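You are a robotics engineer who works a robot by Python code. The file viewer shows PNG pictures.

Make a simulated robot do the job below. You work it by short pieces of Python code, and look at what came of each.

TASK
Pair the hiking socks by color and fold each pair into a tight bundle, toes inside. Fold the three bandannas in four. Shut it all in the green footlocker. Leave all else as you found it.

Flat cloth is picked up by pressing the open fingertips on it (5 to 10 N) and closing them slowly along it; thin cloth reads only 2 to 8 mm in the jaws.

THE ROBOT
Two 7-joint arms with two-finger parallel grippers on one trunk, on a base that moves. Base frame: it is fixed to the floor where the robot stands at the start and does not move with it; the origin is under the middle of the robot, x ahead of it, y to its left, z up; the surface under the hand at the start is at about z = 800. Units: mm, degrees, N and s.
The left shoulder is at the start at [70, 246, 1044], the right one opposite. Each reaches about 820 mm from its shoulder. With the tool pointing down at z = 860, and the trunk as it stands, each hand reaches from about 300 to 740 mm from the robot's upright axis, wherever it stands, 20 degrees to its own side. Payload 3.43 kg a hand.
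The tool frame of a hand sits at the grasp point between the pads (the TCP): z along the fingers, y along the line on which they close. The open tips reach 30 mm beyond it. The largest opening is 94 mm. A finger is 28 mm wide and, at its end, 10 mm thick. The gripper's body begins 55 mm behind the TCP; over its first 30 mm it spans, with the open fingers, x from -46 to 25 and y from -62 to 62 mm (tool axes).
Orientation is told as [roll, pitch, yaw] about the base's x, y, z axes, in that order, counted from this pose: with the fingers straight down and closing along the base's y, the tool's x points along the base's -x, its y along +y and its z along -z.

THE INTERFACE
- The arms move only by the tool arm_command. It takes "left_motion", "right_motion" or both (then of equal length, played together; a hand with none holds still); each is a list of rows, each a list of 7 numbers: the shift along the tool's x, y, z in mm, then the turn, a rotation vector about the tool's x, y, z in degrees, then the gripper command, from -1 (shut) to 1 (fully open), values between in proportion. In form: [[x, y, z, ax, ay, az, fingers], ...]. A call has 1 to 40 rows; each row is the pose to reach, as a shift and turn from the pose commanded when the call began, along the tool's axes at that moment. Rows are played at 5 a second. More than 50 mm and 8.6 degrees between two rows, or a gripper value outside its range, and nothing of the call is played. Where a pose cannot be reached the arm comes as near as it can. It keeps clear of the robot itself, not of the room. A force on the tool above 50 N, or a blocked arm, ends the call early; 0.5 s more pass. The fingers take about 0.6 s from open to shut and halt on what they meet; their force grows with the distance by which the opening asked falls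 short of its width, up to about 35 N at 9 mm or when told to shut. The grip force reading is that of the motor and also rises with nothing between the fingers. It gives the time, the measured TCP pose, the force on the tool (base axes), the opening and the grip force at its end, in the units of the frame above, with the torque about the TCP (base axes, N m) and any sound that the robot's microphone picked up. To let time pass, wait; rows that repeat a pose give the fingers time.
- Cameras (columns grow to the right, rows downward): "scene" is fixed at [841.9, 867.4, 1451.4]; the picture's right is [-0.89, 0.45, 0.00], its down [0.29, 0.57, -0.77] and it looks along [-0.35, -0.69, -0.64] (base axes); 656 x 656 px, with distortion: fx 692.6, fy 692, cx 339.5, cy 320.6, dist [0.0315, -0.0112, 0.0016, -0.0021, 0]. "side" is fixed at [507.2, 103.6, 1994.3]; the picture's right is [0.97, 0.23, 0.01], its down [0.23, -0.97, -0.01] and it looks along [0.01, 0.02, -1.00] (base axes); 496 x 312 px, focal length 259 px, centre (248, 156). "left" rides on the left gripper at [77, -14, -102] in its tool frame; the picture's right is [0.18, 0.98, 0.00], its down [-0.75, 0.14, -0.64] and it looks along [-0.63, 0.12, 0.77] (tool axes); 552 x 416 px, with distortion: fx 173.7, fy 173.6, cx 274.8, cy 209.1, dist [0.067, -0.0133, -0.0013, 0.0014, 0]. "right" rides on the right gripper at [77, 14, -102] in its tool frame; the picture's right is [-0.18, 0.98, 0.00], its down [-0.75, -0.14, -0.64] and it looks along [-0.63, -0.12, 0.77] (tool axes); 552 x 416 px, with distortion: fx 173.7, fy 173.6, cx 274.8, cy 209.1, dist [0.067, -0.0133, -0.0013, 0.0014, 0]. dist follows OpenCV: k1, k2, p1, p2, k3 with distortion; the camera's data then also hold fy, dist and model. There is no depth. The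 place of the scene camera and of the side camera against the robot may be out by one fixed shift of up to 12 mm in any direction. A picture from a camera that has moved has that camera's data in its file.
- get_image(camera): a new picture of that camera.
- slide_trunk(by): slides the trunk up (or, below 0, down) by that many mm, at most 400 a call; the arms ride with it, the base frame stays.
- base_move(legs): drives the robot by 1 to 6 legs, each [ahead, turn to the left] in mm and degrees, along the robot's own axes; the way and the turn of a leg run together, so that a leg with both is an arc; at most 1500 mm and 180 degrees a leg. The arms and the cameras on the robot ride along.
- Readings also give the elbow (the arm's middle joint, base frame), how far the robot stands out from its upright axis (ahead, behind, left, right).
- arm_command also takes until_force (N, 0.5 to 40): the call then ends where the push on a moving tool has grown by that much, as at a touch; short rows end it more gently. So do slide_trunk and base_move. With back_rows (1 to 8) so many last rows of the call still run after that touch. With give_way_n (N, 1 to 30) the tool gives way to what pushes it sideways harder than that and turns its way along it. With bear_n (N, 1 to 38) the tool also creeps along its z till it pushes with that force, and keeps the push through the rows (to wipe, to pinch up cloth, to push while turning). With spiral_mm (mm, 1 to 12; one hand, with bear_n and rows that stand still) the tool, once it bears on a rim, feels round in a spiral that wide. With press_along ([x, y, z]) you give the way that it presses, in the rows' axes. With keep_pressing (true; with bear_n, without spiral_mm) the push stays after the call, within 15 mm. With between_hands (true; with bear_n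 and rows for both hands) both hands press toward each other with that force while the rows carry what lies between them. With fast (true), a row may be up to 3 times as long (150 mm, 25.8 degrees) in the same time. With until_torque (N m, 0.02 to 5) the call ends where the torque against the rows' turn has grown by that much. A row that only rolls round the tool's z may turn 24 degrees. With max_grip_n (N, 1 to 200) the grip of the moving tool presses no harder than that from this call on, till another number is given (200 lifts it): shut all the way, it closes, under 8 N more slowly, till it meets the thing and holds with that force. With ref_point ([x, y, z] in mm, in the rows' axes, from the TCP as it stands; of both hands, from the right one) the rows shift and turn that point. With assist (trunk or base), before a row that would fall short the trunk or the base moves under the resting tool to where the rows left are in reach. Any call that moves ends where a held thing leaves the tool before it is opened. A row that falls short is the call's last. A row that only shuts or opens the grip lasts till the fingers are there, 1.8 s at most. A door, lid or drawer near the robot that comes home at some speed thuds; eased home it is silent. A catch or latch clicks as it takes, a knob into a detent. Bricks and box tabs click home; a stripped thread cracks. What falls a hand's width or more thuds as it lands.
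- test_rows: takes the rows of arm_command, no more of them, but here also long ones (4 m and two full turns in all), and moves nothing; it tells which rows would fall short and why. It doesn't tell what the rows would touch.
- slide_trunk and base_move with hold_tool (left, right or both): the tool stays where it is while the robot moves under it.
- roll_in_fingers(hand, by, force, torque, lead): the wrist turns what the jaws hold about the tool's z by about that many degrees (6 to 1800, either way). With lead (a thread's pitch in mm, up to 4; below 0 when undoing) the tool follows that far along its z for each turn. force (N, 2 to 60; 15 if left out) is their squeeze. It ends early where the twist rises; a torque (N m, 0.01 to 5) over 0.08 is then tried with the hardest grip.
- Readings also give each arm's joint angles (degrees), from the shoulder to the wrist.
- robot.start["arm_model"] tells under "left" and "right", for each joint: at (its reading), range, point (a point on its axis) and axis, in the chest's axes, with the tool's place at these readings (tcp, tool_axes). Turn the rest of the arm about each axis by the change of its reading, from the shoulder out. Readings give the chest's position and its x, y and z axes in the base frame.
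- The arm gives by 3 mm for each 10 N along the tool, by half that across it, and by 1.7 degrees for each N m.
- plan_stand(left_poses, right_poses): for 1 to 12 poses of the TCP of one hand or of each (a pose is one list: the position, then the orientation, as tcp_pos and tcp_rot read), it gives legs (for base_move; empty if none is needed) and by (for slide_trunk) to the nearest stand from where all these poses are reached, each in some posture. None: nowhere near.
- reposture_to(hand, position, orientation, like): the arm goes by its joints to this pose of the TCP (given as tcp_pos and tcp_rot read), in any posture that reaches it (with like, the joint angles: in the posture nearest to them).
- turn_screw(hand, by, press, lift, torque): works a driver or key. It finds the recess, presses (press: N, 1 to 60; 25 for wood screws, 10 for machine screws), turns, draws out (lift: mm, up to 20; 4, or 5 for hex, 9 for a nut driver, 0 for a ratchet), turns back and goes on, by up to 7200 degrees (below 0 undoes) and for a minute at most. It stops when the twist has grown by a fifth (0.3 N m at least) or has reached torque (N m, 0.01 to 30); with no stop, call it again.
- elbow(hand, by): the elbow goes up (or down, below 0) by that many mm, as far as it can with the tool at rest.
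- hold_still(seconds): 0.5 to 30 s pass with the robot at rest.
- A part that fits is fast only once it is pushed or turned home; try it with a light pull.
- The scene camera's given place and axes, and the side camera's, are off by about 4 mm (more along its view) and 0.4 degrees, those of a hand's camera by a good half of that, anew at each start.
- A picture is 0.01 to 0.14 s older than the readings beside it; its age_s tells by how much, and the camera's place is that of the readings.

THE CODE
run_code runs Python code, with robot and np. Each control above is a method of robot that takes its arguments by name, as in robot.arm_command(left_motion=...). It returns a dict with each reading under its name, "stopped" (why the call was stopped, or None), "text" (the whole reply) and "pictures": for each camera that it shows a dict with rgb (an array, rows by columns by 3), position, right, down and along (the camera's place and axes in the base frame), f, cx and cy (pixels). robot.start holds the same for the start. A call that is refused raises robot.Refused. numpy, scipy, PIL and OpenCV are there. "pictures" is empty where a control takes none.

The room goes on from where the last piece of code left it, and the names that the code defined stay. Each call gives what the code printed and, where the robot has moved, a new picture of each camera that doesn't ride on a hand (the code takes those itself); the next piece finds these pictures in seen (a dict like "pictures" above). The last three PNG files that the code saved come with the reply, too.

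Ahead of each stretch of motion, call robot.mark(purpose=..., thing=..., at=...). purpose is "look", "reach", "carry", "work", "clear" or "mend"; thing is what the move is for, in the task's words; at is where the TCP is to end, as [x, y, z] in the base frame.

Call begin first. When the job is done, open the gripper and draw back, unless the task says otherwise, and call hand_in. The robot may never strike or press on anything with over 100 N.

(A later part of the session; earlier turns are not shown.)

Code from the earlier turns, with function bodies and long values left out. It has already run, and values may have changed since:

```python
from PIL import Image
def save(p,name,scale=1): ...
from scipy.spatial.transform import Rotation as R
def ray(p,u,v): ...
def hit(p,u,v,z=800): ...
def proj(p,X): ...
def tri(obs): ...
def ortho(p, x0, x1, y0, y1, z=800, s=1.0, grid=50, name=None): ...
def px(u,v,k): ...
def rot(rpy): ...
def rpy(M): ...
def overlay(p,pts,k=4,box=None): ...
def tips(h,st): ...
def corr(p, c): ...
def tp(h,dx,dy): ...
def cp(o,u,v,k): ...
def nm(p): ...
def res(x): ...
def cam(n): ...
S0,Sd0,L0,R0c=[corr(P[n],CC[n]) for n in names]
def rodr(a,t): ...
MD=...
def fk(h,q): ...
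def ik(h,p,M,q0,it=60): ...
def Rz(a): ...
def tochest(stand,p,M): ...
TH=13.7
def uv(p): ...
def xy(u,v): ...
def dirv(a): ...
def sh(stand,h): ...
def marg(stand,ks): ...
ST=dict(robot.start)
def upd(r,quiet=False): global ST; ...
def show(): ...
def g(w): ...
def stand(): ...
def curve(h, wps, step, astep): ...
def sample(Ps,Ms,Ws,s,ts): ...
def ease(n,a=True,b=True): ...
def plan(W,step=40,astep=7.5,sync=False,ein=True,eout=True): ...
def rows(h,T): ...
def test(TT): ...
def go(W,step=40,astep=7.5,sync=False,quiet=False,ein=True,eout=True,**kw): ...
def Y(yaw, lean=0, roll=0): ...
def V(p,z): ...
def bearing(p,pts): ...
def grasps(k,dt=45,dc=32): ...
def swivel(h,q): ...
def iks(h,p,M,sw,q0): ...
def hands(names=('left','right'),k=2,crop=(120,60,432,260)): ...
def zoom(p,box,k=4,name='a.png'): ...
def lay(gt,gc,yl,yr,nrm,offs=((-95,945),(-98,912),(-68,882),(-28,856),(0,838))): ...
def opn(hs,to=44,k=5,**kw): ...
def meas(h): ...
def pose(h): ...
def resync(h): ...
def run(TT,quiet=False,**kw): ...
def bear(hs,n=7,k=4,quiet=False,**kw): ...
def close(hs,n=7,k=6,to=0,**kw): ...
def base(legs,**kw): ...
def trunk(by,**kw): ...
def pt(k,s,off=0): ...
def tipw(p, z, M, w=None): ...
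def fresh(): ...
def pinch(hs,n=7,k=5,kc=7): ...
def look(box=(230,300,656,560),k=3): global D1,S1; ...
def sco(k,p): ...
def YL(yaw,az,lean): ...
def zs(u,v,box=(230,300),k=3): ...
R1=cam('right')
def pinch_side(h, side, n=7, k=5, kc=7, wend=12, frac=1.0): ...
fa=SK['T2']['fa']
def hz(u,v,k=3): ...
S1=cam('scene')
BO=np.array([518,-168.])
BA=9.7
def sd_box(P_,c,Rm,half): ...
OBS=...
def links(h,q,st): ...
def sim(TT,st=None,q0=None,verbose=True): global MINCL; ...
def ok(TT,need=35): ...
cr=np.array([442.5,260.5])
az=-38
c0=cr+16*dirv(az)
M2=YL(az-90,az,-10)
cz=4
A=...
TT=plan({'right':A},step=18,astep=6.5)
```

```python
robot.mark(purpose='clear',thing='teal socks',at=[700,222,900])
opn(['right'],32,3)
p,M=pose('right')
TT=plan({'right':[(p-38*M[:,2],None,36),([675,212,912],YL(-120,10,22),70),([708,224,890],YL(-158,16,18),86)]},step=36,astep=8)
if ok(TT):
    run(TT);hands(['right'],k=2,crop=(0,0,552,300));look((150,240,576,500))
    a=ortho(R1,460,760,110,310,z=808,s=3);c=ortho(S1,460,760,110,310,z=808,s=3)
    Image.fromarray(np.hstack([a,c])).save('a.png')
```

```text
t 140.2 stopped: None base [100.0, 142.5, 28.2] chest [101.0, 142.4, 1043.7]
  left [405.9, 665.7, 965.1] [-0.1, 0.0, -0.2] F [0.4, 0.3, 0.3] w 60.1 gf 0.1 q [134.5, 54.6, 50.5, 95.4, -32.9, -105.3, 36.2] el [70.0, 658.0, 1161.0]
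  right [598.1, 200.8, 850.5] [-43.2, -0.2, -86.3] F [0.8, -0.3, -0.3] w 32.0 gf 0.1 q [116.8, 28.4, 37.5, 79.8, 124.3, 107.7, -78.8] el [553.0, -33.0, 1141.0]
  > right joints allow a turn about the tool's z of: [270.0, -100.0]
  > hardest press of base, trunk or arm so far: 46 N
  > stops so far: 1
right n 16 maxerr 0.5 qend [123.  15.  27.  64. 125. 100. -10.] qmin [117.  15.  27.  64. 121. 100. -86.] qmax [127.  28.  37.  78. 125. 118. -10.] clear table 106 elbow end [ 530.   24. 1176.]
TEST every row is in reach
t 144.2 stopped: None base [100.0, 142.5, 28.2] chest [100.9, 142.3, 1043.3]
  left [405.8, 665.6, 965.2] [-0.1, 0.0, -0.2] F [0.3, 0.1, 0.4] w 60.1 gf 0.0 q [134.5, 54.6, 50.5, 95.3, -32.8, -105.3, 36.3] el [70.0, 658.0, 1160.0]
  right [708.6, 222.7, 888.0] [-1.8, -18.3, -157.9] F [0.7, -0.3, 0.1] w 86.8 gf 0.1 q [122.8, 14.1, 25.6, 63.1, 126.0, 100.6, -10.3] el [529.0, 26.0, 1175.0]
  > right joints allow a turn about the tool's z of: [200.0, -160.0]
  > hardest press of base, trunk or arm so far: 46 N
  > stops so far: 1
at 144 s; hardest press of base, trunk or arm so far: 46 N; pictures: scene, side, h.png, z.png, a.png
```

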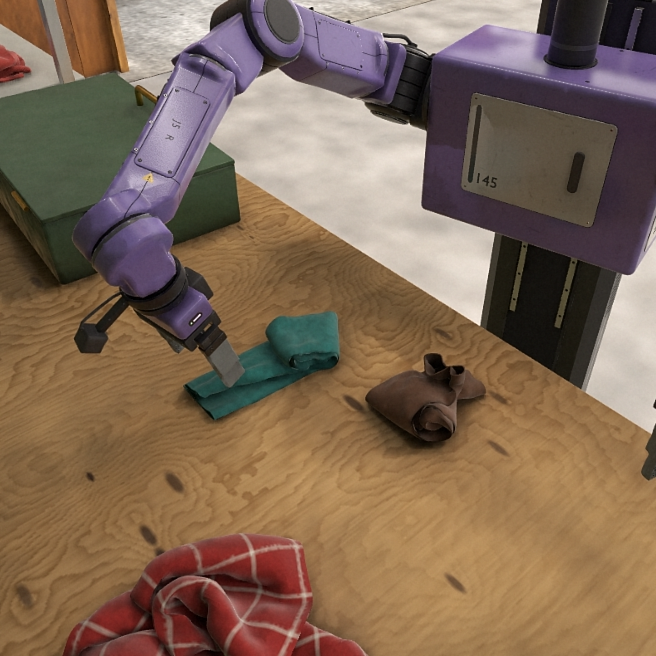

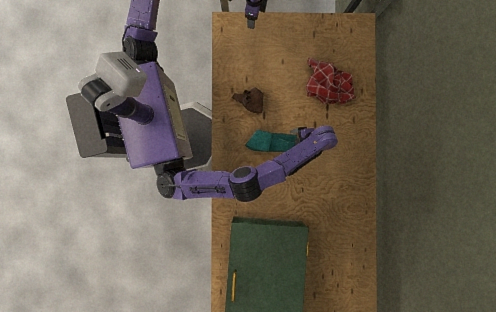

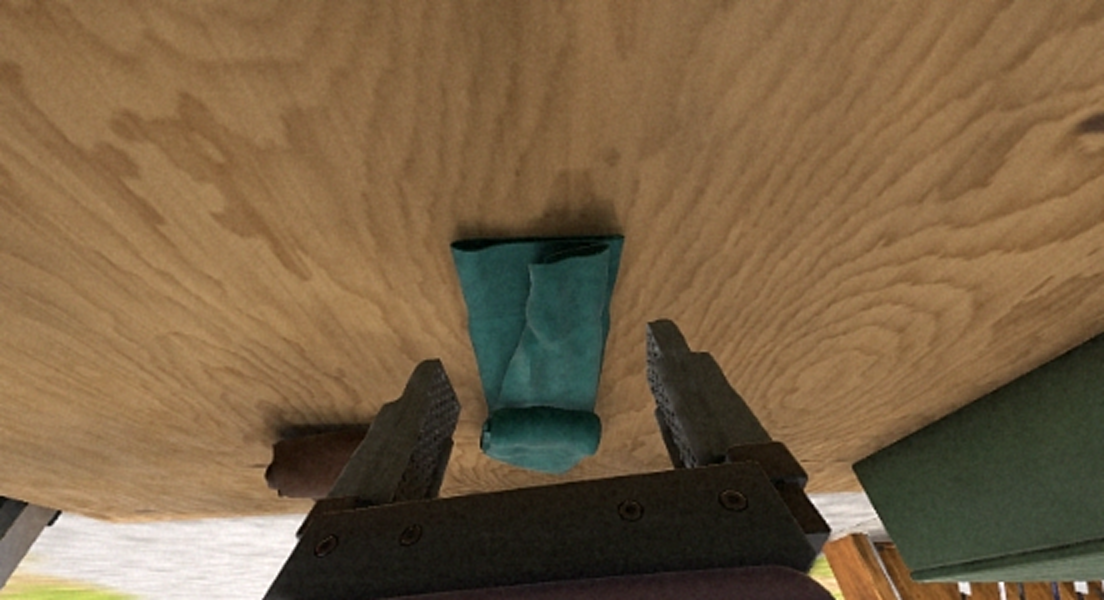

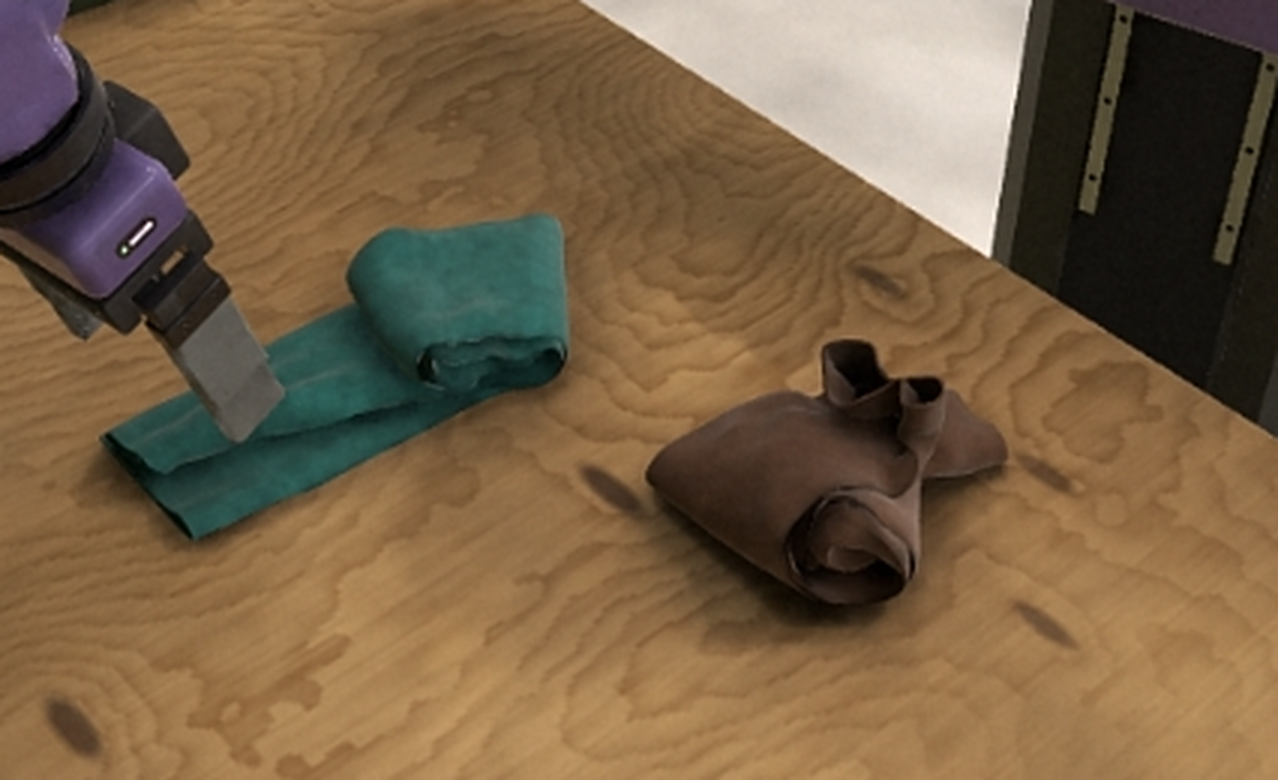

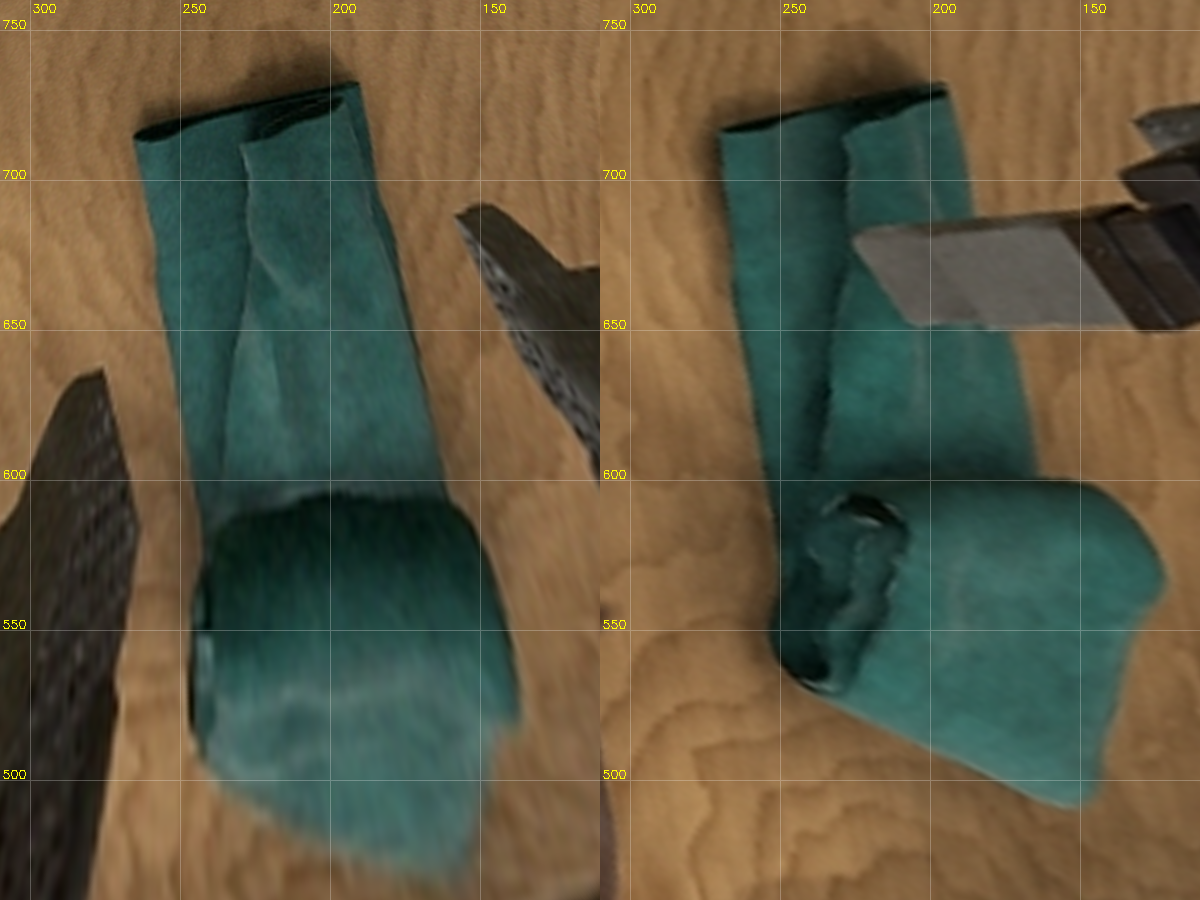

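```python
M3=YL(-166,14,20);cg=np.array([703,223.])
TT=plan({'right':[tipw(cg+[3,1],832,M3,88),tipw(cg+[1,0],809,M3,88)]},step=20,astep=8)
if ok(TT):
    robot.mark(purpose='reach',thing='cuffs of the teal socks',at=list(TT['right'][0][-1]))
    run(TT,quiet=True)
    pinch(['right'],6,k=4,kc=8);hands(['right'],k=3)
    if ST['right_grip_width']>3:
        A=[((696,222),840,10,14),((663,215),878,-12,12),((615,206),890,-36,9),((575,201),876,-54,6),((550,199),850,-62,5),((546,199),841,-62,5)]
        TT=plan({'right':[tipw(p,z,YL(y-180,y,l),0) for (p,z,l,y) in A]},step=20,astep=6.5)
        if ok(TT,20):
            robot.mark(purpose='work',thing='fold the cuffs over the teal bundle',at=list(TT['right'][0][-1]))
            run(TT);hands(['right'],k=3);look((150,240,576,500))
```

```text
right n 5 maxerr 0.4 qend [115.  13.  25.  59. 128.  98.  -3.] qmin [115.  13.  25.  58. 127.  98.  -8.] qmax [122.  14.  25.  61. 128. 102.  -3.] clear table 105 elbow end [ 541.   39. 1142.]
TEST every row is in reach
bear [(832.7, 7.5)]
t 159.2 stopped: None base [100.0, 142.5, 28.2] chest [100.3, 142.5, 1043.3]
  left [405.4, 665.8, 965.0] [-0.1, -0.1, -0.2] F [-0.1, 0.3, 0.2] w 60.1 gf 0.1 q [134.5, 54.6, 50.4, 95.3, -32.9, -105.3, 36.2] el [70.0, 658.0, 1160.0]
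  right [712.4, 224.5, 832.7] [0.2, -20.2, -166.3] F [2.9, 0.3, 6.3] w 8.3 gf 27.7 q [114.8, 13.6, 26.2, 58.8, 127.2, 97.5, -2.5] el [542.0, 36.0, 1139.0]
  > right joints allow a turn about the tool's z of: [190.0, -170.0]
  > hardest press of base, trunk or arm so far: 46 N
  > stops so far: 1
right n 17 maxerr 11.8 qend [153. -19.  39. 141.  50.  75. 151.] qmin [117. -19.  18.  62.  50.  28.   0.] qmax [167.  20.  39. 141. 127.  94. 151.] clear table 63 elbow end [ 351.  126. 1270.]
TEST every row is in reach
t 163.9 stopped: None base [100.0, 142.5, 28.2] chest [100.9, 142.4, 1043.5]
  left [405.8, 665.8, 965.0] [-0.1, 0.0, -0.2] F [-0.2, 0.4, 0.6] w 60.1 gf 0.1 q [134.5, 54.6, 50.4, 95.3, -32.9, -105.3, 36.2] el [70.0, 658.0, 1161.0]
  right [520.6, 196.1, 855.5] [-0.3, 61.8, -175.1] F [0.3, -0.3, 2.3] w 7.9 gf 27.6 q [137.5, 2.0, 40.1, 143.7, 27.7, 100.3, 131.8] el [462.0, 67.0, 1242.0]
  > right joints allow a turn about the tool's z of: [120.0, -90.0]
  > hardest press of base, trunk or arm so far: 46 N
  > stops so far: 1
at 164 s; hardest press of base, trunk or arm so far: 46 N; pictures: scene, side, h.png, z.png
```

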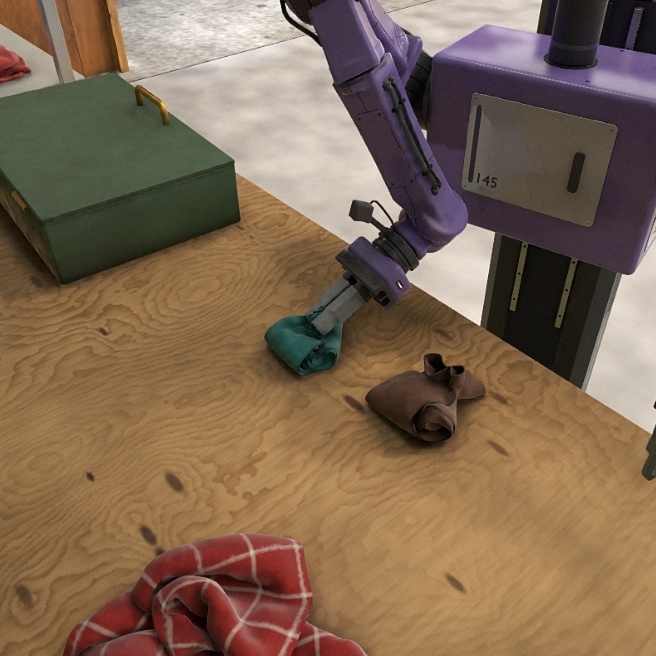

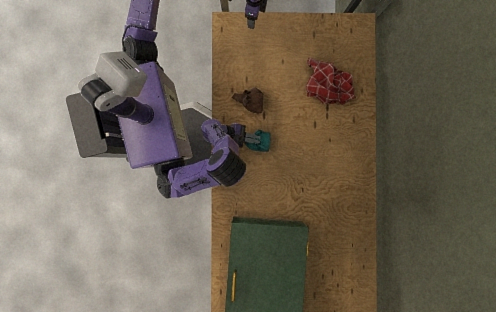

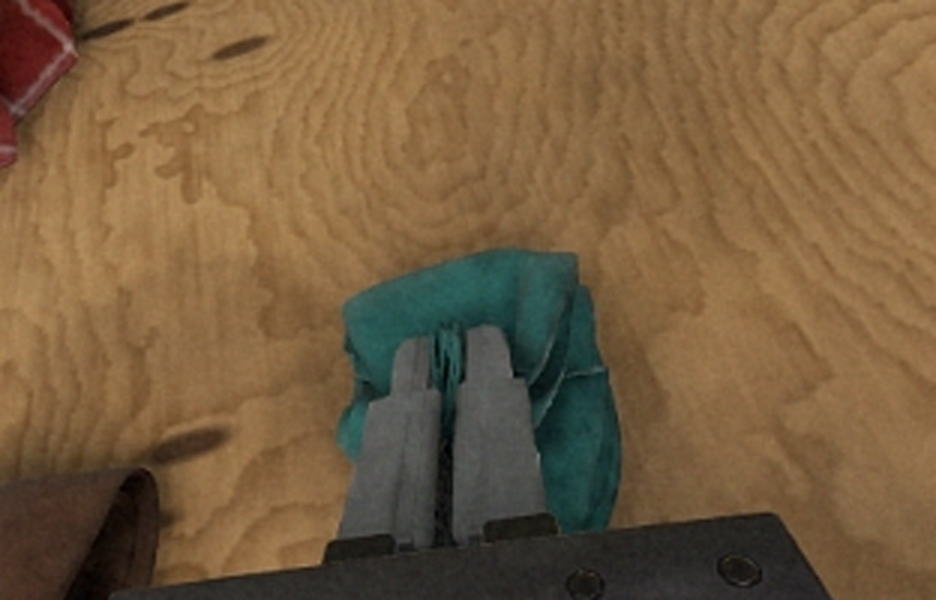

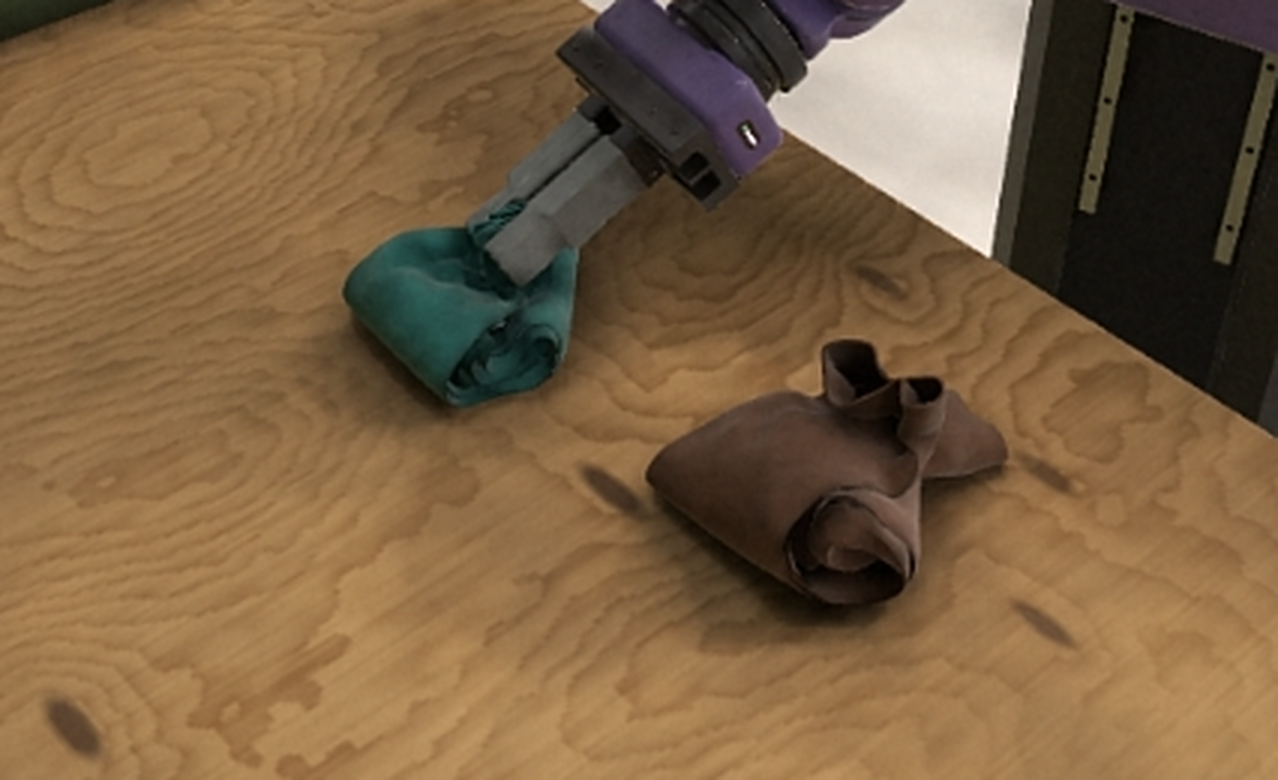

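```python
robot.mark(purpose='clear',thing='teal bundle',at=[520,120,960])
opn(['right'],62,4)
TT=plan({'right':[tipw((530,197),872,YL(-175,5,-50),66),tipw((525,185),915,YL(-160,5,-28),66),tipw((545,120),965,YL(-125,5,-12),60)]},step=30,astep=7)
if ok(TT,20):
    run(TT);look((150,240,576,500));hands(['right'],k=2,crop=(0,0,552,416))
```

```text
t 165.2 stopped: None base [100.0, 142.5, 28.2] chest [100.9, 142.5, 1043.5]
  left [405.8, 665.9, 964.9] [-0.1, 0.0, -0.2] F [0.1, 0.2, 0.1] w 60.1 gf 0.0 q [134.5, 54.6, 50.4, 95.3, -32.9, -105.3, 36.2] el [70.0, 658.0, 1161.0]
  right [520.3, 196.5, 855.4] [-0.2, 61.8, -175.0] F [-0.5, -0.6, 0.6] w 61.9 gf 0.1 q [137.5, 1.9, 40.2, 143.6, 27.8, 100.3, 131.8] el [462.0, 67.0, 1242.0]
  > right joints allow a turn about the tool's z of: [120.0, -90.0]
  > hardest press of base, trunk or arm so far: 46 N
  > stops so far: 1
right n 13 maxerr 19.3 qend [122.  68.  85. 134.  61. 123.  -4.] qmin [111.   7.  45. 134.  29. 104.  -4.] qmax [134.  68.  87. 141.  61. 123. 123.] clear table 79 elbow end [ 504. -213. 1113.]
TEST right hand would fall short: row 1, 2, 3, 4, 5, 6, 7, 8, 9, 10, 11, 12, 13 (row 1: joint 4 at its end (1 is at the shoulder); short by 8.0 mm and 2.0 degrees; another posture of the arm reaches the last pose; with assist the robot looks for a place from which the rows are in reach)
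NOT RUN 78.6664475430714
at 165 s; hardest press of base, trunk or arm so far: 46 N; pictures: scene, side
```

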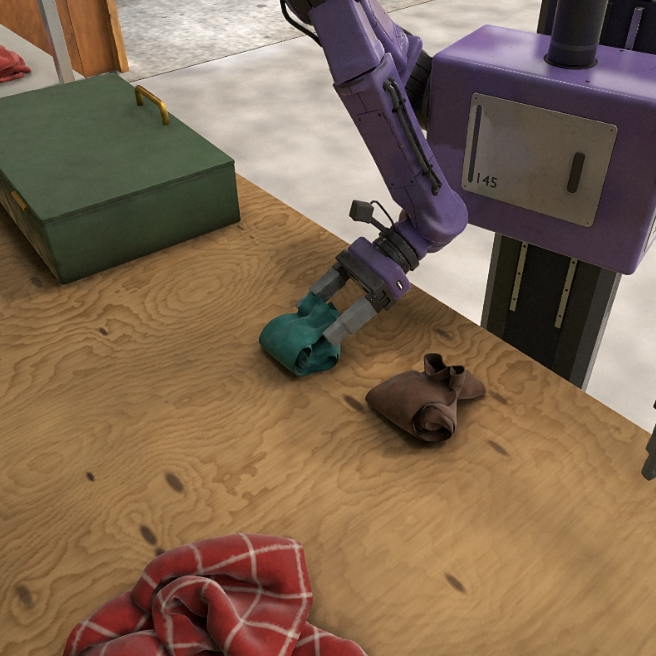

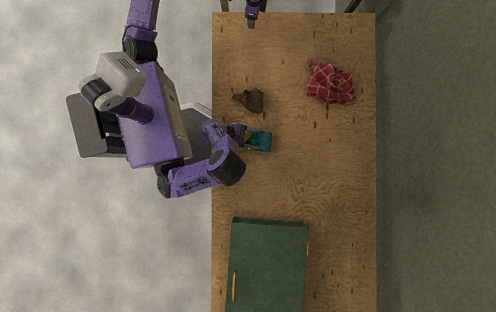

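```python
def s3(u,v): return cp((0,50),u,v,3)
def d6(u,v): return cp((205,200),u,v,6)
def bc(p):
    d=np.array(p[:2])-BO;return np.array([d@dirv(BA),d@dirv(BA-90),p[2]]).round(1)
def bx(d,w,z): return V(BO+d*dirv(BA)+w*dirv(BA-90),z)
for n,o in {'post1 foot':[(S0,*s3(497,222)),(Sd0,*d6(184,422)),(R0c,*px(90,480,2))],'bar near':[(S0,*s3(487,160)),(Sd0,*d6(175,452))],'bar far':[(S0,*s3(415,112)),(Sd0,*d6(167,600))],'hinge1':[(S0,*s3(60,452)),(Sd0,*d6(615,295))],
 'FLtop':[(S0,*s3(702,331)),(Sd0,*d6(161,136))],'BLtop':[(S0,*s3(130,511)),(Sd0,*d6(621,160))]}.items():
    X,e=tri(o);print(n,X,e,bc(X))
print('FR top',bc(hit(S0,*s3(346,68),916)),'post2 foot',bc(hit(S0,*s3(421,163),916)),'post1',bc(hit(S0,*s3(497,222),916)))
print('front edge',[bc(hit(Sd0,*d6(*a),916)) for a in ((161,136),(140,400),(121,665))],'back',[bc(hit(Sd0,*d6(*a),916)) for a in ((621,160),(600,420),(582,665))])
print('BR top',bc(hit(R0c,*cp((0,230),490,527,6),916)))
print('post R',bearing(S0,[s3(180,100),s3(218,95),s3(160,2),s3(203,2)]))
TT=plan({'right':[tipw((541,198),868,YL(-175,5,-47),66),tipw((536,196),905,YL(-165,5,-26),66),tipw((555,160),950,YL(-135,5,-8),60)]},step=30,astep=7)
ok(TT,20)
```

```text
post1 foot [ 579.1 -356.   916.3] [1.3, 2.0, 2.7] [ 28.6 195.6 916.3]
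bar near [ 575.1 -363.8  951.2] [0.5, 0.5] [ 23.3 202.6 951.2]
bar far [ 593.1 -461.3  950. ] [0.4, 0.4] [ 24.6 301.8 950. ]
hinge1 [ 850.5 -206.3  905.9] [0.8, 0.8] [321.3  93.8 905.9]
FLtop [ 516.2 -170.7  912.8] [0.1, 0.1] [ -2.2   2.4 912.8]
BLtop [ 829.  -111.5  916.3] [1.3, 1.3] [316.1  -3.3 916.3]
FR top [ -2.9 493.1 916. ] post2 foot [ 25.8 306.7 916. ] post1 [ 27.1 195.7 916. ]
front edge [array([ -2.2,   1.5, 916. ]), array([ -4.2, 184. , 916. ]), array([ -4.7, 366.5, 916. ])] back [array([317.4,  -2.7, 916. ]), array([314.7, 177.7, 916. ]), array([313.4, 347. , 916. ])]
BR top [310.6 486.6 916. ]
post R [(array([839., 856.]), -94.9), (array([839., 856.]), -95.8), (array([839., 856.]), -95.0), (array([839., 856.]), -96.0)]
right n 13 maxerr 15.0 qend [129.  58.  71. 126.  72. 111.  12.] qmin [122.   7.  43. 126.  29. 103.  12.] qmax [135.  58.  74. 141.  72. 111. 124.] clear table 75 elbow end [ 514. -178. 1149.]
TEST right hand would fall short: row 2, 3, 4 (row 2: joint 4 at its end (1 is at the shoulder); short by 13.0 mm and 5.0 degrees; another posture of the arm reaches the last pose; with assist the robot looks for a place from which the rows are in reach)
NOT RUN 75.27333384281019
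at 166 s; hardest press of base, trunk or arm so far: 46 N; pictures: scene, side
```

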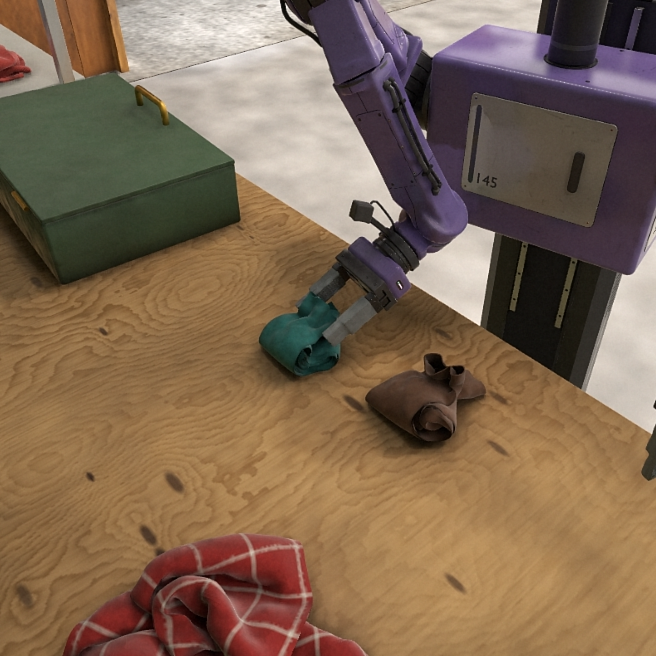

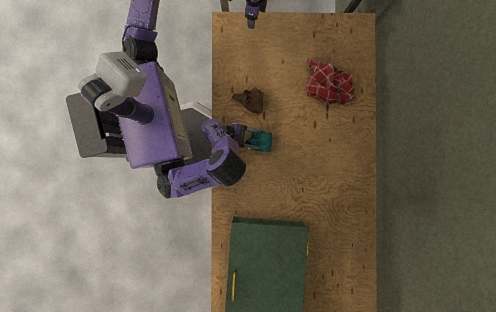

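```python
robot.mark(purpose='clear',thing='teal bundle',at=[520,196,1035])
trunk(180);look((150,240,576,500))
BA=10.2;BO=np.array([516.5,-168.5])
HG=np.array([321.,906.]);BAR=np.array([27.,950.])
def barpos(th,w=251):
    r=BAR-HG;c,s=np.cos(np.radians(th)),np.sin(np.radians(th))
    d=HG+np.array([c*r[0]+s*r[1],-s*r[0]+c*r[1]]);return bx(d[0],w,d[1])
def lidw(th,beta,wd,deep=16,yaw=-90,w=251):
    M=YL(BA+yaw,BA,th-beta);return (barpos(th,w)-(30-deep)*M[:,2],M,wd)
print(barpos(0),barpos(100))
def beta(th): return 68+(104-68)*min(1,th/100)
for sx,sy,hd in ((240,-60,10),(260,-70,10),(270,-90,14),(250,-110,20),(240,-60,25)):
    st=(sx,sy,hd,1224);print(st,uv((sx,sy)))
    q=iks('right',*tochest(st,*lidw(0,68,30)[:2]),50,np.array([90,40,50,110,60,80,-40.]));print('  start',q[0].round(0),round(q[1],1))
    L_=[lidw(t,beta(t),10) for t in range(0,111,5)]
    T=(np.array([a[0] for a in L_]),np.array([a[1] for a in L_]),np.zeros(len(L_)))
    sim({'right':T},st,{'right':q[0]})
    for p in (bx(90,85,840),bx(225,85,840),V((560,200),835),V((490,375),835)):
        q=iks('left',*tochest(st,p,Y(BA-90)),45,np.array(ST['left_joint angles']));print('     left',p.round(0),q[0].round(0),round(q[1],1))
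```

```text
t 168.3 stopped: None base [100.0, 142.5, 28.2] chest [101.0, 142.8, 1223.1]
  left [405.3, 665.9, 1143.8] [-0.2, 0.0, -0.2] F [0.3, 0.7, 0.0] w 60.1 gf 0.1 q [134.7, 54.6, 50.1, 95.5, -32.9, -105.1, 36.1] el [70.0, 658.0, 1341.0]
  right [520.5, 196.2, 1034.7] [-0.2, 61.8, -175.0] F [-0.7, -1.2, -0.2] w 61.9 gf 0.0 q [137.5, 1.8, 40.1, 143.7, 27.7, 100.2, 131.9] el [462.0, 67.0, 1422.0]
  > hardest press of base, trunk or arm so far: 46 N
  > stops so far: 1
[ 587.5 -410.8  950. ] [ 969.8 -342.  1187.9]
(240, -60, 10, 1224) [ 219.  -115.1]
  start [  67.  137.   46.  143. -105.   34.   54.] 1.8
right n 23 maxerr 85.8 qend [ 103.   16.  140.    5. -108. -126.  120.] qmin [ -11.   16.   50.    5. -161. -148.   54.] qmax [103. 144. 144. 141. -52.  72. 169.] clear handle 74 elbow end [ 629. -306. 1309.]
     left [ 620. -236.  840.] [ 71. -22.  73.  63. -79. -82.  24.] 23.2
     left [ 753. -212.  840.] [ 72. -22.  75.  45. -76. -75.   1.] 49.8
     left [560. 200. 835.] [113.  33.  25. 122. -91. -43.   5.] 0.0
     left [490. 375. 835.] [140.  65.  -9. 124. -92. -43. -31.] 0.0
(260, -70, 10, 1224) [ 236.  -129.6]
  start [  71.  142.   40.  143. -117.   32.   60.] 8.5
right n 23 maxerr 86.9 qend [ 101.   16.  140.    8. -101. -132.  126.] qmin [ -22.   16.   43.    8. -161. -152.   55.] qmax [102. 144. 144. 141. -49.  87. 169.] clear handle 73 elbow end [ 653. -312. 1299.]
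     left [ 620. -236.  840.] [ 74. -22.  69.  67. -76. -81.  27.] 15.7
     left [ 753. -212.  840.] [ 73. -22.  73.  47. -73. -77.   4.] 36.3
     left [560. 200. 835.] [114.  35.  23. 126. -95. -43.   8.] 0.0
     left [490. 375. 835.] [-11. 102. 146. 125. -95. -54. -35.] 2.3
(270, -90, 14, 1224) [ 241.  -151.4]
  start [  69.  146.   34.  143. -125.   39.   60.] 14.7
right n 23 maxerr 112.3 qend [ 102.   17.  140.    5.  -98. -135.  129.] qmin [  18.   17.   33.    5. -161. -149.   61.] qmax [102. 144. 144. 141. -45.  55. 169.] clear locker 71 elbow end [ 677. -313. 1306.]
     left [ 620. -236.  840.] [ 73. -22.  70.  70. -77. -82.  27.] 15.2
     left [ 753. -212.  840.] [ 72. -22.  74.  50. -76. -78.   4.] 36.4
     left [560. 200. 835.] [114.  35.  24. 124. -93. -43.   2.] 0.0
     left [490. 375. 835.] [ -6.  96. 146. 122. -92. -62. -40.] 3.3
(250, -110, 20, 1224) [ 216.8 -166.1]
  start [ 169.   67.  -90.  143. -112.  104.   29.] 18.3
right n 23 maxerr 94.8 qend [  90.   11. -144.   33. -119.  161.  169.] qmin [  75.  -20. -144.   33. -150.   85.   27.] qmax [ 167.   70.  -77.  141. -115.  161.  169.] clear locker 73 elbow end [ 689. -289. 1247.]
     left [ 620. -236.  840.] [ 68. -22.  74.  68. -82. -85.  20.] 23.9
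     left [ 753. -212.  840.] [ 69. -22.  79.  51. -83. -76.  -2.] 56.8
     left [560. 200. 835.] [111.  29.  29. 115. -81. -43. -12.] 0.0
     left [490. 375. 835.] [124.  58.  10. 112. -78. -44. -47.] 0.0
(240, -60, 25, 1224) [ 219.  -115.1]
  start [ 169.   61.  -99.  140. -115.  109.   39.] 5.7
right n 23 maxerr 55.3 qend [  90.   22. -144.   31. -115.  161.  169.] qmin [  90.  -20. -144.   31. -136.   83.   36.] qmax [ 167.   63.  -89.  141. -114.  161.  169.] clear handle 77 elbow end [ 697. -257. 1250.]
     left [ 620. -236.  840.] [  55.  -22.   83.   70. -100.  -85.   16.] 71.3
     left [ 753. -212.  840.] [ 62. -22.  84.  57. -97. -71.  -2.] 109.4
     left [560. 200. 835.] [107.  15.  36. 109. -75. -45.  -9.] 0.0
     left [490. 375. 835.] [115.  45.  21. 113. -79. -44. -37.] 0.0
at 168 s; hardest press of base, trunk or arm so far: 46 N; pictures: scene, side, z.png
```

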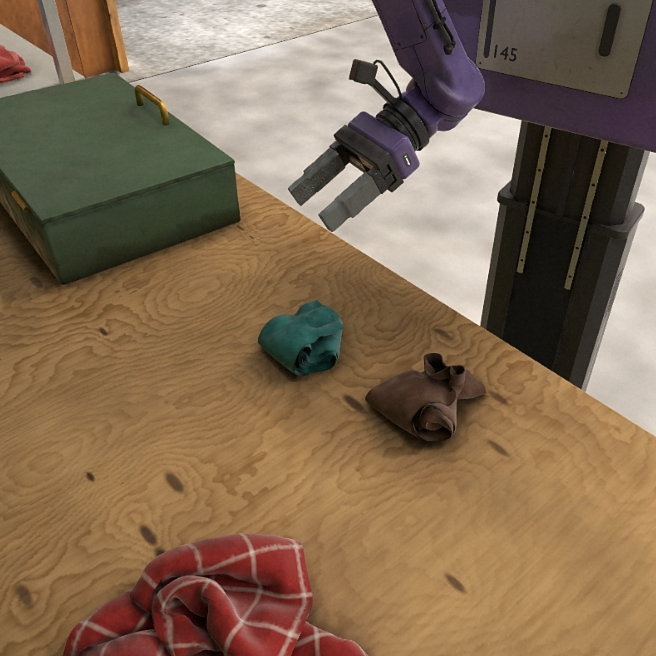

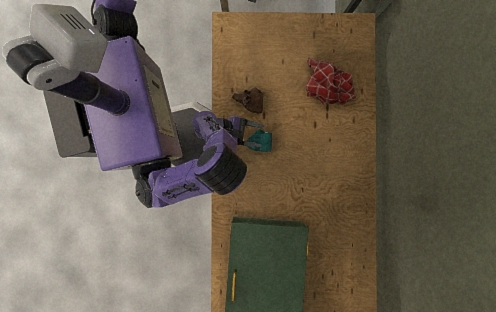

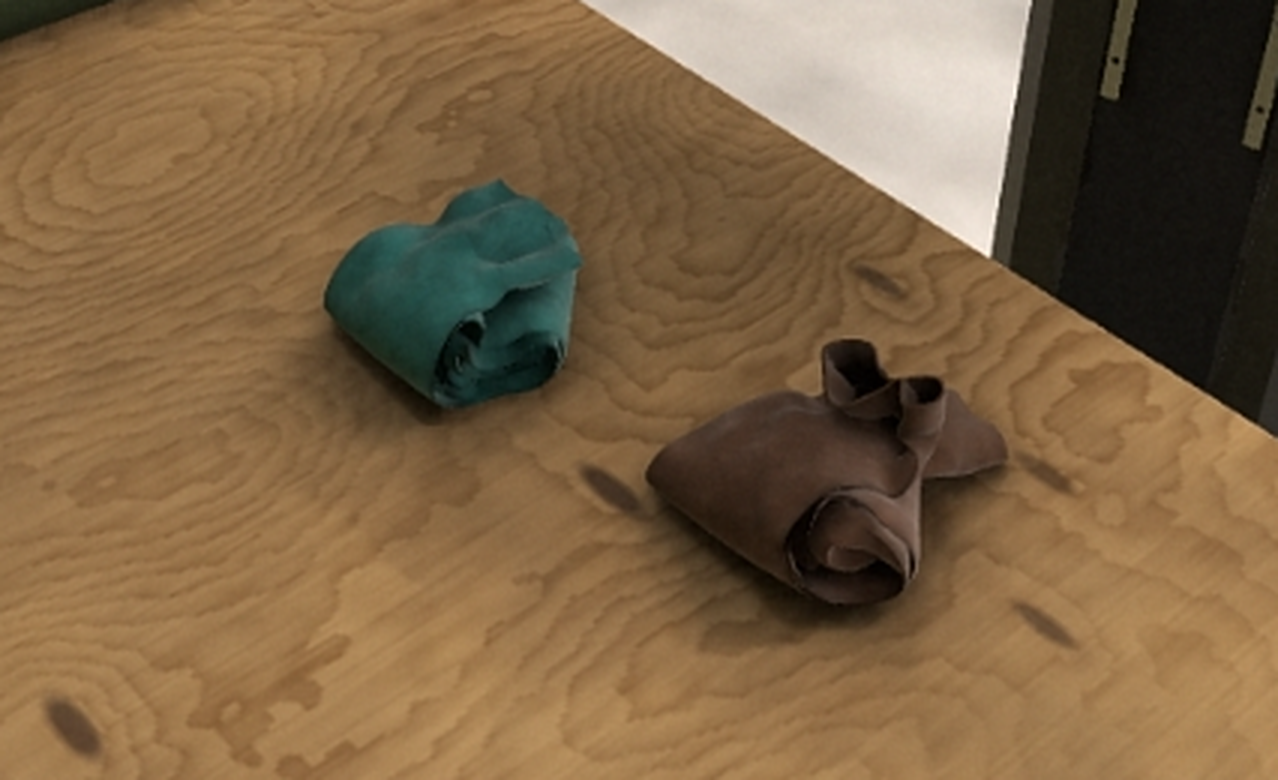

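```python
import time, itertools
def lidM(th,b,tilt,yaw=-90):
    # tilt>0: wrist toward the locker's left end
    return R.from_rotvec(np.radians(th-b)*np.r_[dirv(BA+90),0]).as_matrix()@YL(BA+yaw,BA+90,tilt)
def lidw(th,b,wd,tilt=0,deep=16,yaw=-90,w=235):
    M=lidM(th,b,tilt,yaw);return (barpos(th,w)-(30-deep)*M[:,2],M,wd)
def score(h,st,poses,q0,sw):
    q,e=iks(h,*tochest(st,*poses[0][:2]),sw,np.array(q0,float))
    if e>1: return -99,None
    qs=[q];rg=MD[h]['rg']
    for p,M,_ in poses[1:]:
        q,e=ik(h,*tochest(st,p,M),q,it=15)
        if e>1.5: return -50,None
        qs.append(q)
    qs=np.array(qs)
    m=min((qs-rg[:,0]).min(),(rg[:,1]-qs).min(),qs[:,3].min()-20,np.abs(qs[:,5]).min()-10)
    return m,qs
t0=time.time();out=[]
for (sx,sy,hd),tilt,b0,yaw in itertools.product([(250,222,28),(261,197,10),(265,110,10),(265,110,28),(250,50,28),(240,50,10),(220,0,10),(220,0,25)],(0,30),(35,55),(-90,90)):
    st=(sx,sy,hd,1240)
    poses=[lidw(t,b0+(104-b0)*min(1,t/100),10,tilt,yaw=yaw) for t in range(0,106,7)]
    best=(-99,None,None)
    for sw in (10,50):
        m,qs=score('right',st,poses,[100,70,50,110,90,70,-60 if yaw<0 else 100],sw)
        if m>best[0]:best=(m,sw,qs)
    out.append((best[0],st,tilt,b0,yaw,best[1],best[2]))
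    if time.time()-t0>100:break
out.sort(key=lambda a:-a[0])
for o in out[:14]: print(round(o[0]),o[1:6],None if o[6] is None else (o[6][0].round(0),o[6][-1].round(0)))
print(len(out),time.time()-t0)
```

```text
-50 ((250, 222, 28, 1240), 0, 55, -90, 10) None
-50 ((250, 222, 28, 1240), 0, 55, 90, 10) None
-50 ((250, 222, 28, 1240), 30, 35, -90, 10) None
-50 ((250, 222, 28, 1240), 30, 55, -90, 10) None
-50 ((250, 222, 28, 1240), 30, 55, 90, 10) None
-50 ((261, 197, 10, 1240), 0, 35, -90, 50) None
-50 ((261, 197, 10, 1240), 0, 35, 90, 50) None
-50 ((261, 197, 10, 1240), 0, 55, 90, 50) None
-50 ((261, 197, 10, 1240), 30, 35, -90, 10) None
-50 ((261, 197, 10, 1240), 30, 35, 90, 50) None
-50 ((261, 197, 10, 1240), 30, 55, -90, 10) None
-50 ((265, 110, 10, 1240), 0, 35, -90, 50) None
-50 ((265, 110, 10, 1240), 0, 35, 90, 50) None
-50 ((265, 110, 10, 1240), 0, 55, -90, 10) None
64 5.858231782913208
at 168 s; hardest press of base, trunk or arm so far: 46 N; pictures: none, as the robot has not moved
```

```python
for st,tilt,b0 in (((265,110,28,1240),30,35),((250,50,28,1240),0,35),((250,222,28,1240),30,35)):
    print(st,tilt,b0)
    q=np.array([100,70,50,110,90,70,-60.])
    for t in range(0,106,15):
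        p,M,_=lidw(t,b0+(104-b0)*min(1,t/100),10,tilt);pc,Mc=tochest(st,p,M);w=pc-190*Mc[:,2]-[70,-246,0]
        q,e=iks('right',pc,Mc,40,q);print(t,w.round(0),round(np.linalg.norm(w)),q.round(0),round(e,1),round(swivel('right',q)))
```

```text
(265, 110, 28, 1240) 30 35
0 [ -90. -222. -145.] 280 [ 33. 146.  56. 138. -56.  45.  29.] 3.2 12
15 [ -58. -232.  -63.] 247 [-14. 146.  79. 143. -68.  65.  58.] 25.3 -22
30 [  -8. -248.   10.] 249 [-53. 146.  84. 137. -93. 103.  74.] 76.4 -57
45 [  58. -269.   70.] 284 [ -65.  146.   76.  121. -115.  123.   86.] 122.5 -71
60 [ 135. -294.  112.] 343 [ -65.  146.   71.   89. -132.  125.  118.] 153.0 -77
75 [ 220. -321.  134.] 412 [ -65.  146.   77.   47. -153.  122.  164.] 142.3 -79
90 [ 307. -350.  135.] 485 [ -65.  146.   84.   31. -162.  123.  171.] 107.7 -76
105 [ 402. -380.  115.] 565 [ -65.  146.   93.   27. -163.  115.  171.] 93.4 -68
(250, 50, 28, 1240) 0 35
0 [ -95. -268. -123.] 310 [ 26. 146.  62. 132.  77. -33. -64.] 3.9 9
15 [ -61. -279.  -39.] 288 [-21. 146.  79. 132. 103. -73. -44.] 27.8 -28
30 [  -9. -296.   35.] 298 [ -61.  146.   83.  124.  136. -128.   -7.] 67.7 -64
45 [  58. -317.   95.] 337 [ -65.  146.   78.  106.  148. -150.   28.] 105.6 -71
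60 [ 138. -343.  138.] 395 [ -65.  146.   77.   77.  155. -161.   65.] 122.2 -75
75 [ 225. -371.  161.] 463 [ 17. 145. 136.  96. -14. -76.  97.] 0.0 40
90 [ 314. -400.  162.] 534 [ -8. 143. 146.  75.   1. -82.  94.] 1.8 26
105 [ 413. -431.  143.] 614 [ -46.  145.  146.   40.   36. -103.   92.] 4.9 -4
(250, 222, 28, 1240) 30 35
0 [-129. -328. -145.] 381 [ 43. 146.  56. 116. -68.  25.  51.] 1.8 21
15 [ -98. -338.  -63.] 357 [  8. 146.  71. 121. -79.  35.  79.] 7.6 -3
30 [ -47. -354.   10.] 357 [-34. 146.  80. 117. -93.  65. 102.] 31.3 -39
45 [  18. -375.   70.] 382 [ -65.  146.   78.  105. -104.   95.  116.] 53.3 -71
60 [  96. -400.  112.] 426 [ -65.  146.   75.   84. -118.   98.  137.] 72.3 -76
75 [ 181. -427.  134.] 483 [ -38.  146.   95.   63. -159.   76.  171.] 75.6 -37
90 [ 268. -455.  135.] 546 [ -64.  146.   84.   49. -141.   92.  171.] 50.7 -72
105 [ 363. -486.  115.] 617 [ -65.  146.   92.   42. -146.   88.  171.] 66.3 -67
at 168 s; hardest press of base, trunk or arm so far: 46 N; pictures: none, as the robot has not moved
```

```python
def best1(h,st,p,M,q0s,sws=(10,40,70)):
    b=(-99,None,None);rg=MD[h]['rg']
    for q0 in q0s:
        for sw in sws:
            q,e=iks(h,*tochest(st,p,M),sw,np.array(q0,float))
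            if e<1:
                m=min((q-rg[:,0]).min(),(rg[:,1]-q).min(),q[3]-15)
                if m>b[0]:b=(round(m),q.round(0),sw)
    return b
t0=time.time();out=[]
for sx,sy,hd in itertools.product((200,240,280),(-40,-100,-160),(-25,-38,-50)):
    st=(sx,sy,hd,1245);bl=(-99,)
    for tilt,b0,yaw in itertools.product((0,25),(40,),(-90,90)):
        poses=[lidw(t,b0+(104-b0)*min(1,t/100),10,tilt,yaw=yaw) for t in range(0,106,7)]
        for sw in (20,55):
            m,qs=score('left',st,poses,[110,10,50,100,-40,-80,-40 if yaw<0 else 110],sw)
            if m>bl[0]: bl=(round(m),tilt,b0,yaw,sw,None if qs is None else (qs[0].round(0),qs[-1].round(0)))
    if bl[0]<0: continue
    a=best1('left',st,V((565,200),835),Y(95),[[110,60,30,120,-60,-60,60]])
    b=best1('right',st,bx(85,80,845),Y(-80),[[100,10,50,80,90,80,-60]])
    print(st,uv((sx,sy)).round(0),'lid',bl,'\n     teal',a,'put R',b)
print(time.time()-t0)
```

```text
(200, -100, -50, 1245) [ 171. -145.] lid (18, 25, 40, -90, 55, (array([ 108.,   14.,   47.,  119., -100.,  -96.,  106.]), array([111.,  46.,  69.,  39., -33., -94., -10.]))) 
     teal (-99, None, None) put R (-99, None, None)
(200, -160, -50, 1245) [ 156. -203.] lid (5, 25, 40, 90, 55, (array([111.,  19.,  42., 131.,  15., 100.,  53.]), array([123.,  55.,  52.,  52., 100.,  89., -66.]))) 
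     teal (-99, None, None) put R (-99, None, None)
(240, -40, -50, 1245) [224. -96.] lid (25, 25, 40, -90, 55, (array([105.,   3.,  52., 106., -94., -96., 103.]), array([107.,  43.,  78.,  45., -41., -92.,  -1.]))) 
     teal (-99, None, None) put R (4, array([ 82., -19.,  59.,  65.,  76.,  72., -85.]), 70)
(240, -100, -38, 1245) [ 209. -154.] lid (12, 25, 40, 90, 55, (array([106.,  -4.,  53., 109.,  26.,  95.,  45.]), array([106.,  26.,  75.,  32.,  92.,  93., -65.]))) 
     teal (-99, None, None) put R (11, array([ 85., -12.,  59.,  77.,  72.,  70., -68.]), 70)
(240, -100, -50, 1245) [ 209. -154.] lid (15, 25, 40, 90, 55, (array([108.,   7.,  49., 119.,  24., 100.,  51.]), array([118.,  54.,  63.,  59.,  93.,  88., -54.]))) 
     teal (-99, None, None) put R (-99, None, None)
(240, -160, -38, 1245) [ 195. -212.] lid (14, 25, 40, -90, 55, (array([108.,   2.,  51., 122., -99., -98., 110.]), array([108.,  41.,  77.,  50., -37., -92.,  -6.]))) 
     teal (-99, None, None) put R (2, array([ 83., -21.,  58.,  72.,  74.,  71., -64.]), 70)
(240, -160, -50, 1245) [ 195. -212.] lid (22, 0, 40, -90, 55, (array([ 108.,    7.,   51.,  115.,  -65., -107.,  109.]), array([ 112.,   45.,   73.,   44.,  -34., -125.,   12.]))) 
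     teal (-99, None, None) put R (-99, None, None)
(280, -40, -38, 1245) [ 263. -105.] lid (8, 25, 40, -90, 55, (array([103., -15.,  56.,  94., -91., -94.,  97.]), array([101.,  21.,  90.,  34., -47., -95.,   0.]))) 
     teal (-99, None, None) put R (24, array([ 87.,   1.,  58.,  91.,  67.,  68., -65.]), 70)
(280, -40, -50, 1245) [ 263. -105.] lid (20, 25, 40, -90, 55, (array([ 105.,   -3.,   53.,  105.,  -89., -100.,  108.]), array([108.,  50.,  80.,  62., -46., -90.,   8.]))) 
     teal (-99, None, None) put R (10, array([ 85., -13.,  59.,  78.,  72.,  70., -77.]), 70)
(280, -100, -38, 1245) [ 248. -163.] lid (13, 25, 40, 90, 55, (array([106., -10.,  55., 109.,  28.,  98.,  47.]), array([108.,  36.,  77.,  55.,  88.,  89., -51.]))) 
     teal (-99, None, None) put R (15, array([ 87.,  -8.,  58.,  88.,  68.,  68., -59.]), 70)
(280, -100, -50, 1245) [ 248. -163.] lid (19, 0, 40, -90, 55, (array([ 105.,   -4.,   55.,  100.,  -59., -110.,  106.]), array([ 108.,   40.,   80.,   47.,  -35., -126.,   21.]))) 
     teal (-99, None, None) put R (2, array([ 84., -21.,  58.,  76.,  73.,  70., -71.]), 70)
(280, -160, -25, 1245) [ 234. -222.] lid (8, 25, 40, 90, 55, (array([107., -15.,  56., 113.,  25.,  96.,  47.]), array([105.,  19.,  80.,  39.,  90.,  93., -63.]))) 
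     teal (1, array([169.,  62., -74., 134.,   5.,  19.,  23.]), 10) put R (20, array([ 88.,  -3.,  57.,  95.,  66.,  68., -43.]), 70)
(280, -160, -38, 1245) [ 234. -222.] lid (12, 25, 40, 90, 55, (array([108.,  -5.,  53., 122.,  23., 102.,  53.]), array([114.,  48.,  72.,  67.,  91.,  87., -51.]))) 
     teal (-99, None, None) put R (6, array([ 86., -17.,  58.,  83.,  70.,  69., -55.]), 70)
(280, -160, -50, 1245) [ 234. -222.] lid (20, 0, 40, -90, 55, (array([ 108.,    1.,   54.,  114.,  -60., -109.,  114.]), array([ 114.,   53.,   75.,   62.,  -34., -125.,   22.]))) 
     teal (-99, None, None) put R (-99, None, None)
12.865394830703735
at 168 s; hardest press of base, trunk or arm so far: 46 N; pictures: none, as the robot has not moved
```

```python
TT=plan({'right':[tipw((535,270),985,YL(-150,5,-35),80),tipw((500,365),930,YL(-108,0,-6),94),tipw((490,380),897,Y(-98),94)]},step=36,astep=8)
if ok(TT):
    robot.mark(purpose='reach',thing='brown bundle',at=[490,380,836])
    run(TT);look((300,300,560,480),4);hands(['right'],k=3)
    a=ortho(R1,360,600,280,480,z=825,s=3);c=ortho(S1,360,600,280,480,z=825,s=3)
    Image.fromarray(np.hstack([a,c])).save('a.png')
```

```text
right n 15 maxerr 6.0 qend [105.   5.  56.  90.  89.  69.   3.] qmin [105.   4.  42.  90.  30.  69.   3.] qmax [135.  13.  56. 141.  89. 100. 125.] clear table 202 elbow end [ 530.   91. 1284.]
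TEST every row is in reach
t 172.0 stopped: None base [100.0, 142.5, 28.2] chest [100.8, 142.5, 1223.1]
  left [405.2, 665.9, 1144.9] [-0.1, 0.0, -0.2] F [0.2, 0.6, 0.1] w 60.1 gf 0.0 q [134.7, 54.6, 50.1, 95.4, -32.8, -105.2, 36.1] el [70.0, 658.0, 1341.0]
  right [490.0, 379.7, 927.3] [0.1, 0.1, -98.0] F [0.3, -0.5, 0.0] w 92.9 gf 0.1 q [105.4, 5.3, 56.0, 90.5, 88.7, 68.7, 2.9] el [531.0, 91.0, 1284.0]
  > right joints allow a turn about the tool's z of: [170.0, -170.0]
  > hardest press of base, trunk or arm so far: 46 N
  > stops so far: 1
at 172 s; hardest press of base, trunk or arm so far: 46 N; pictures: scene, side, z.png, h.png, a.png
```

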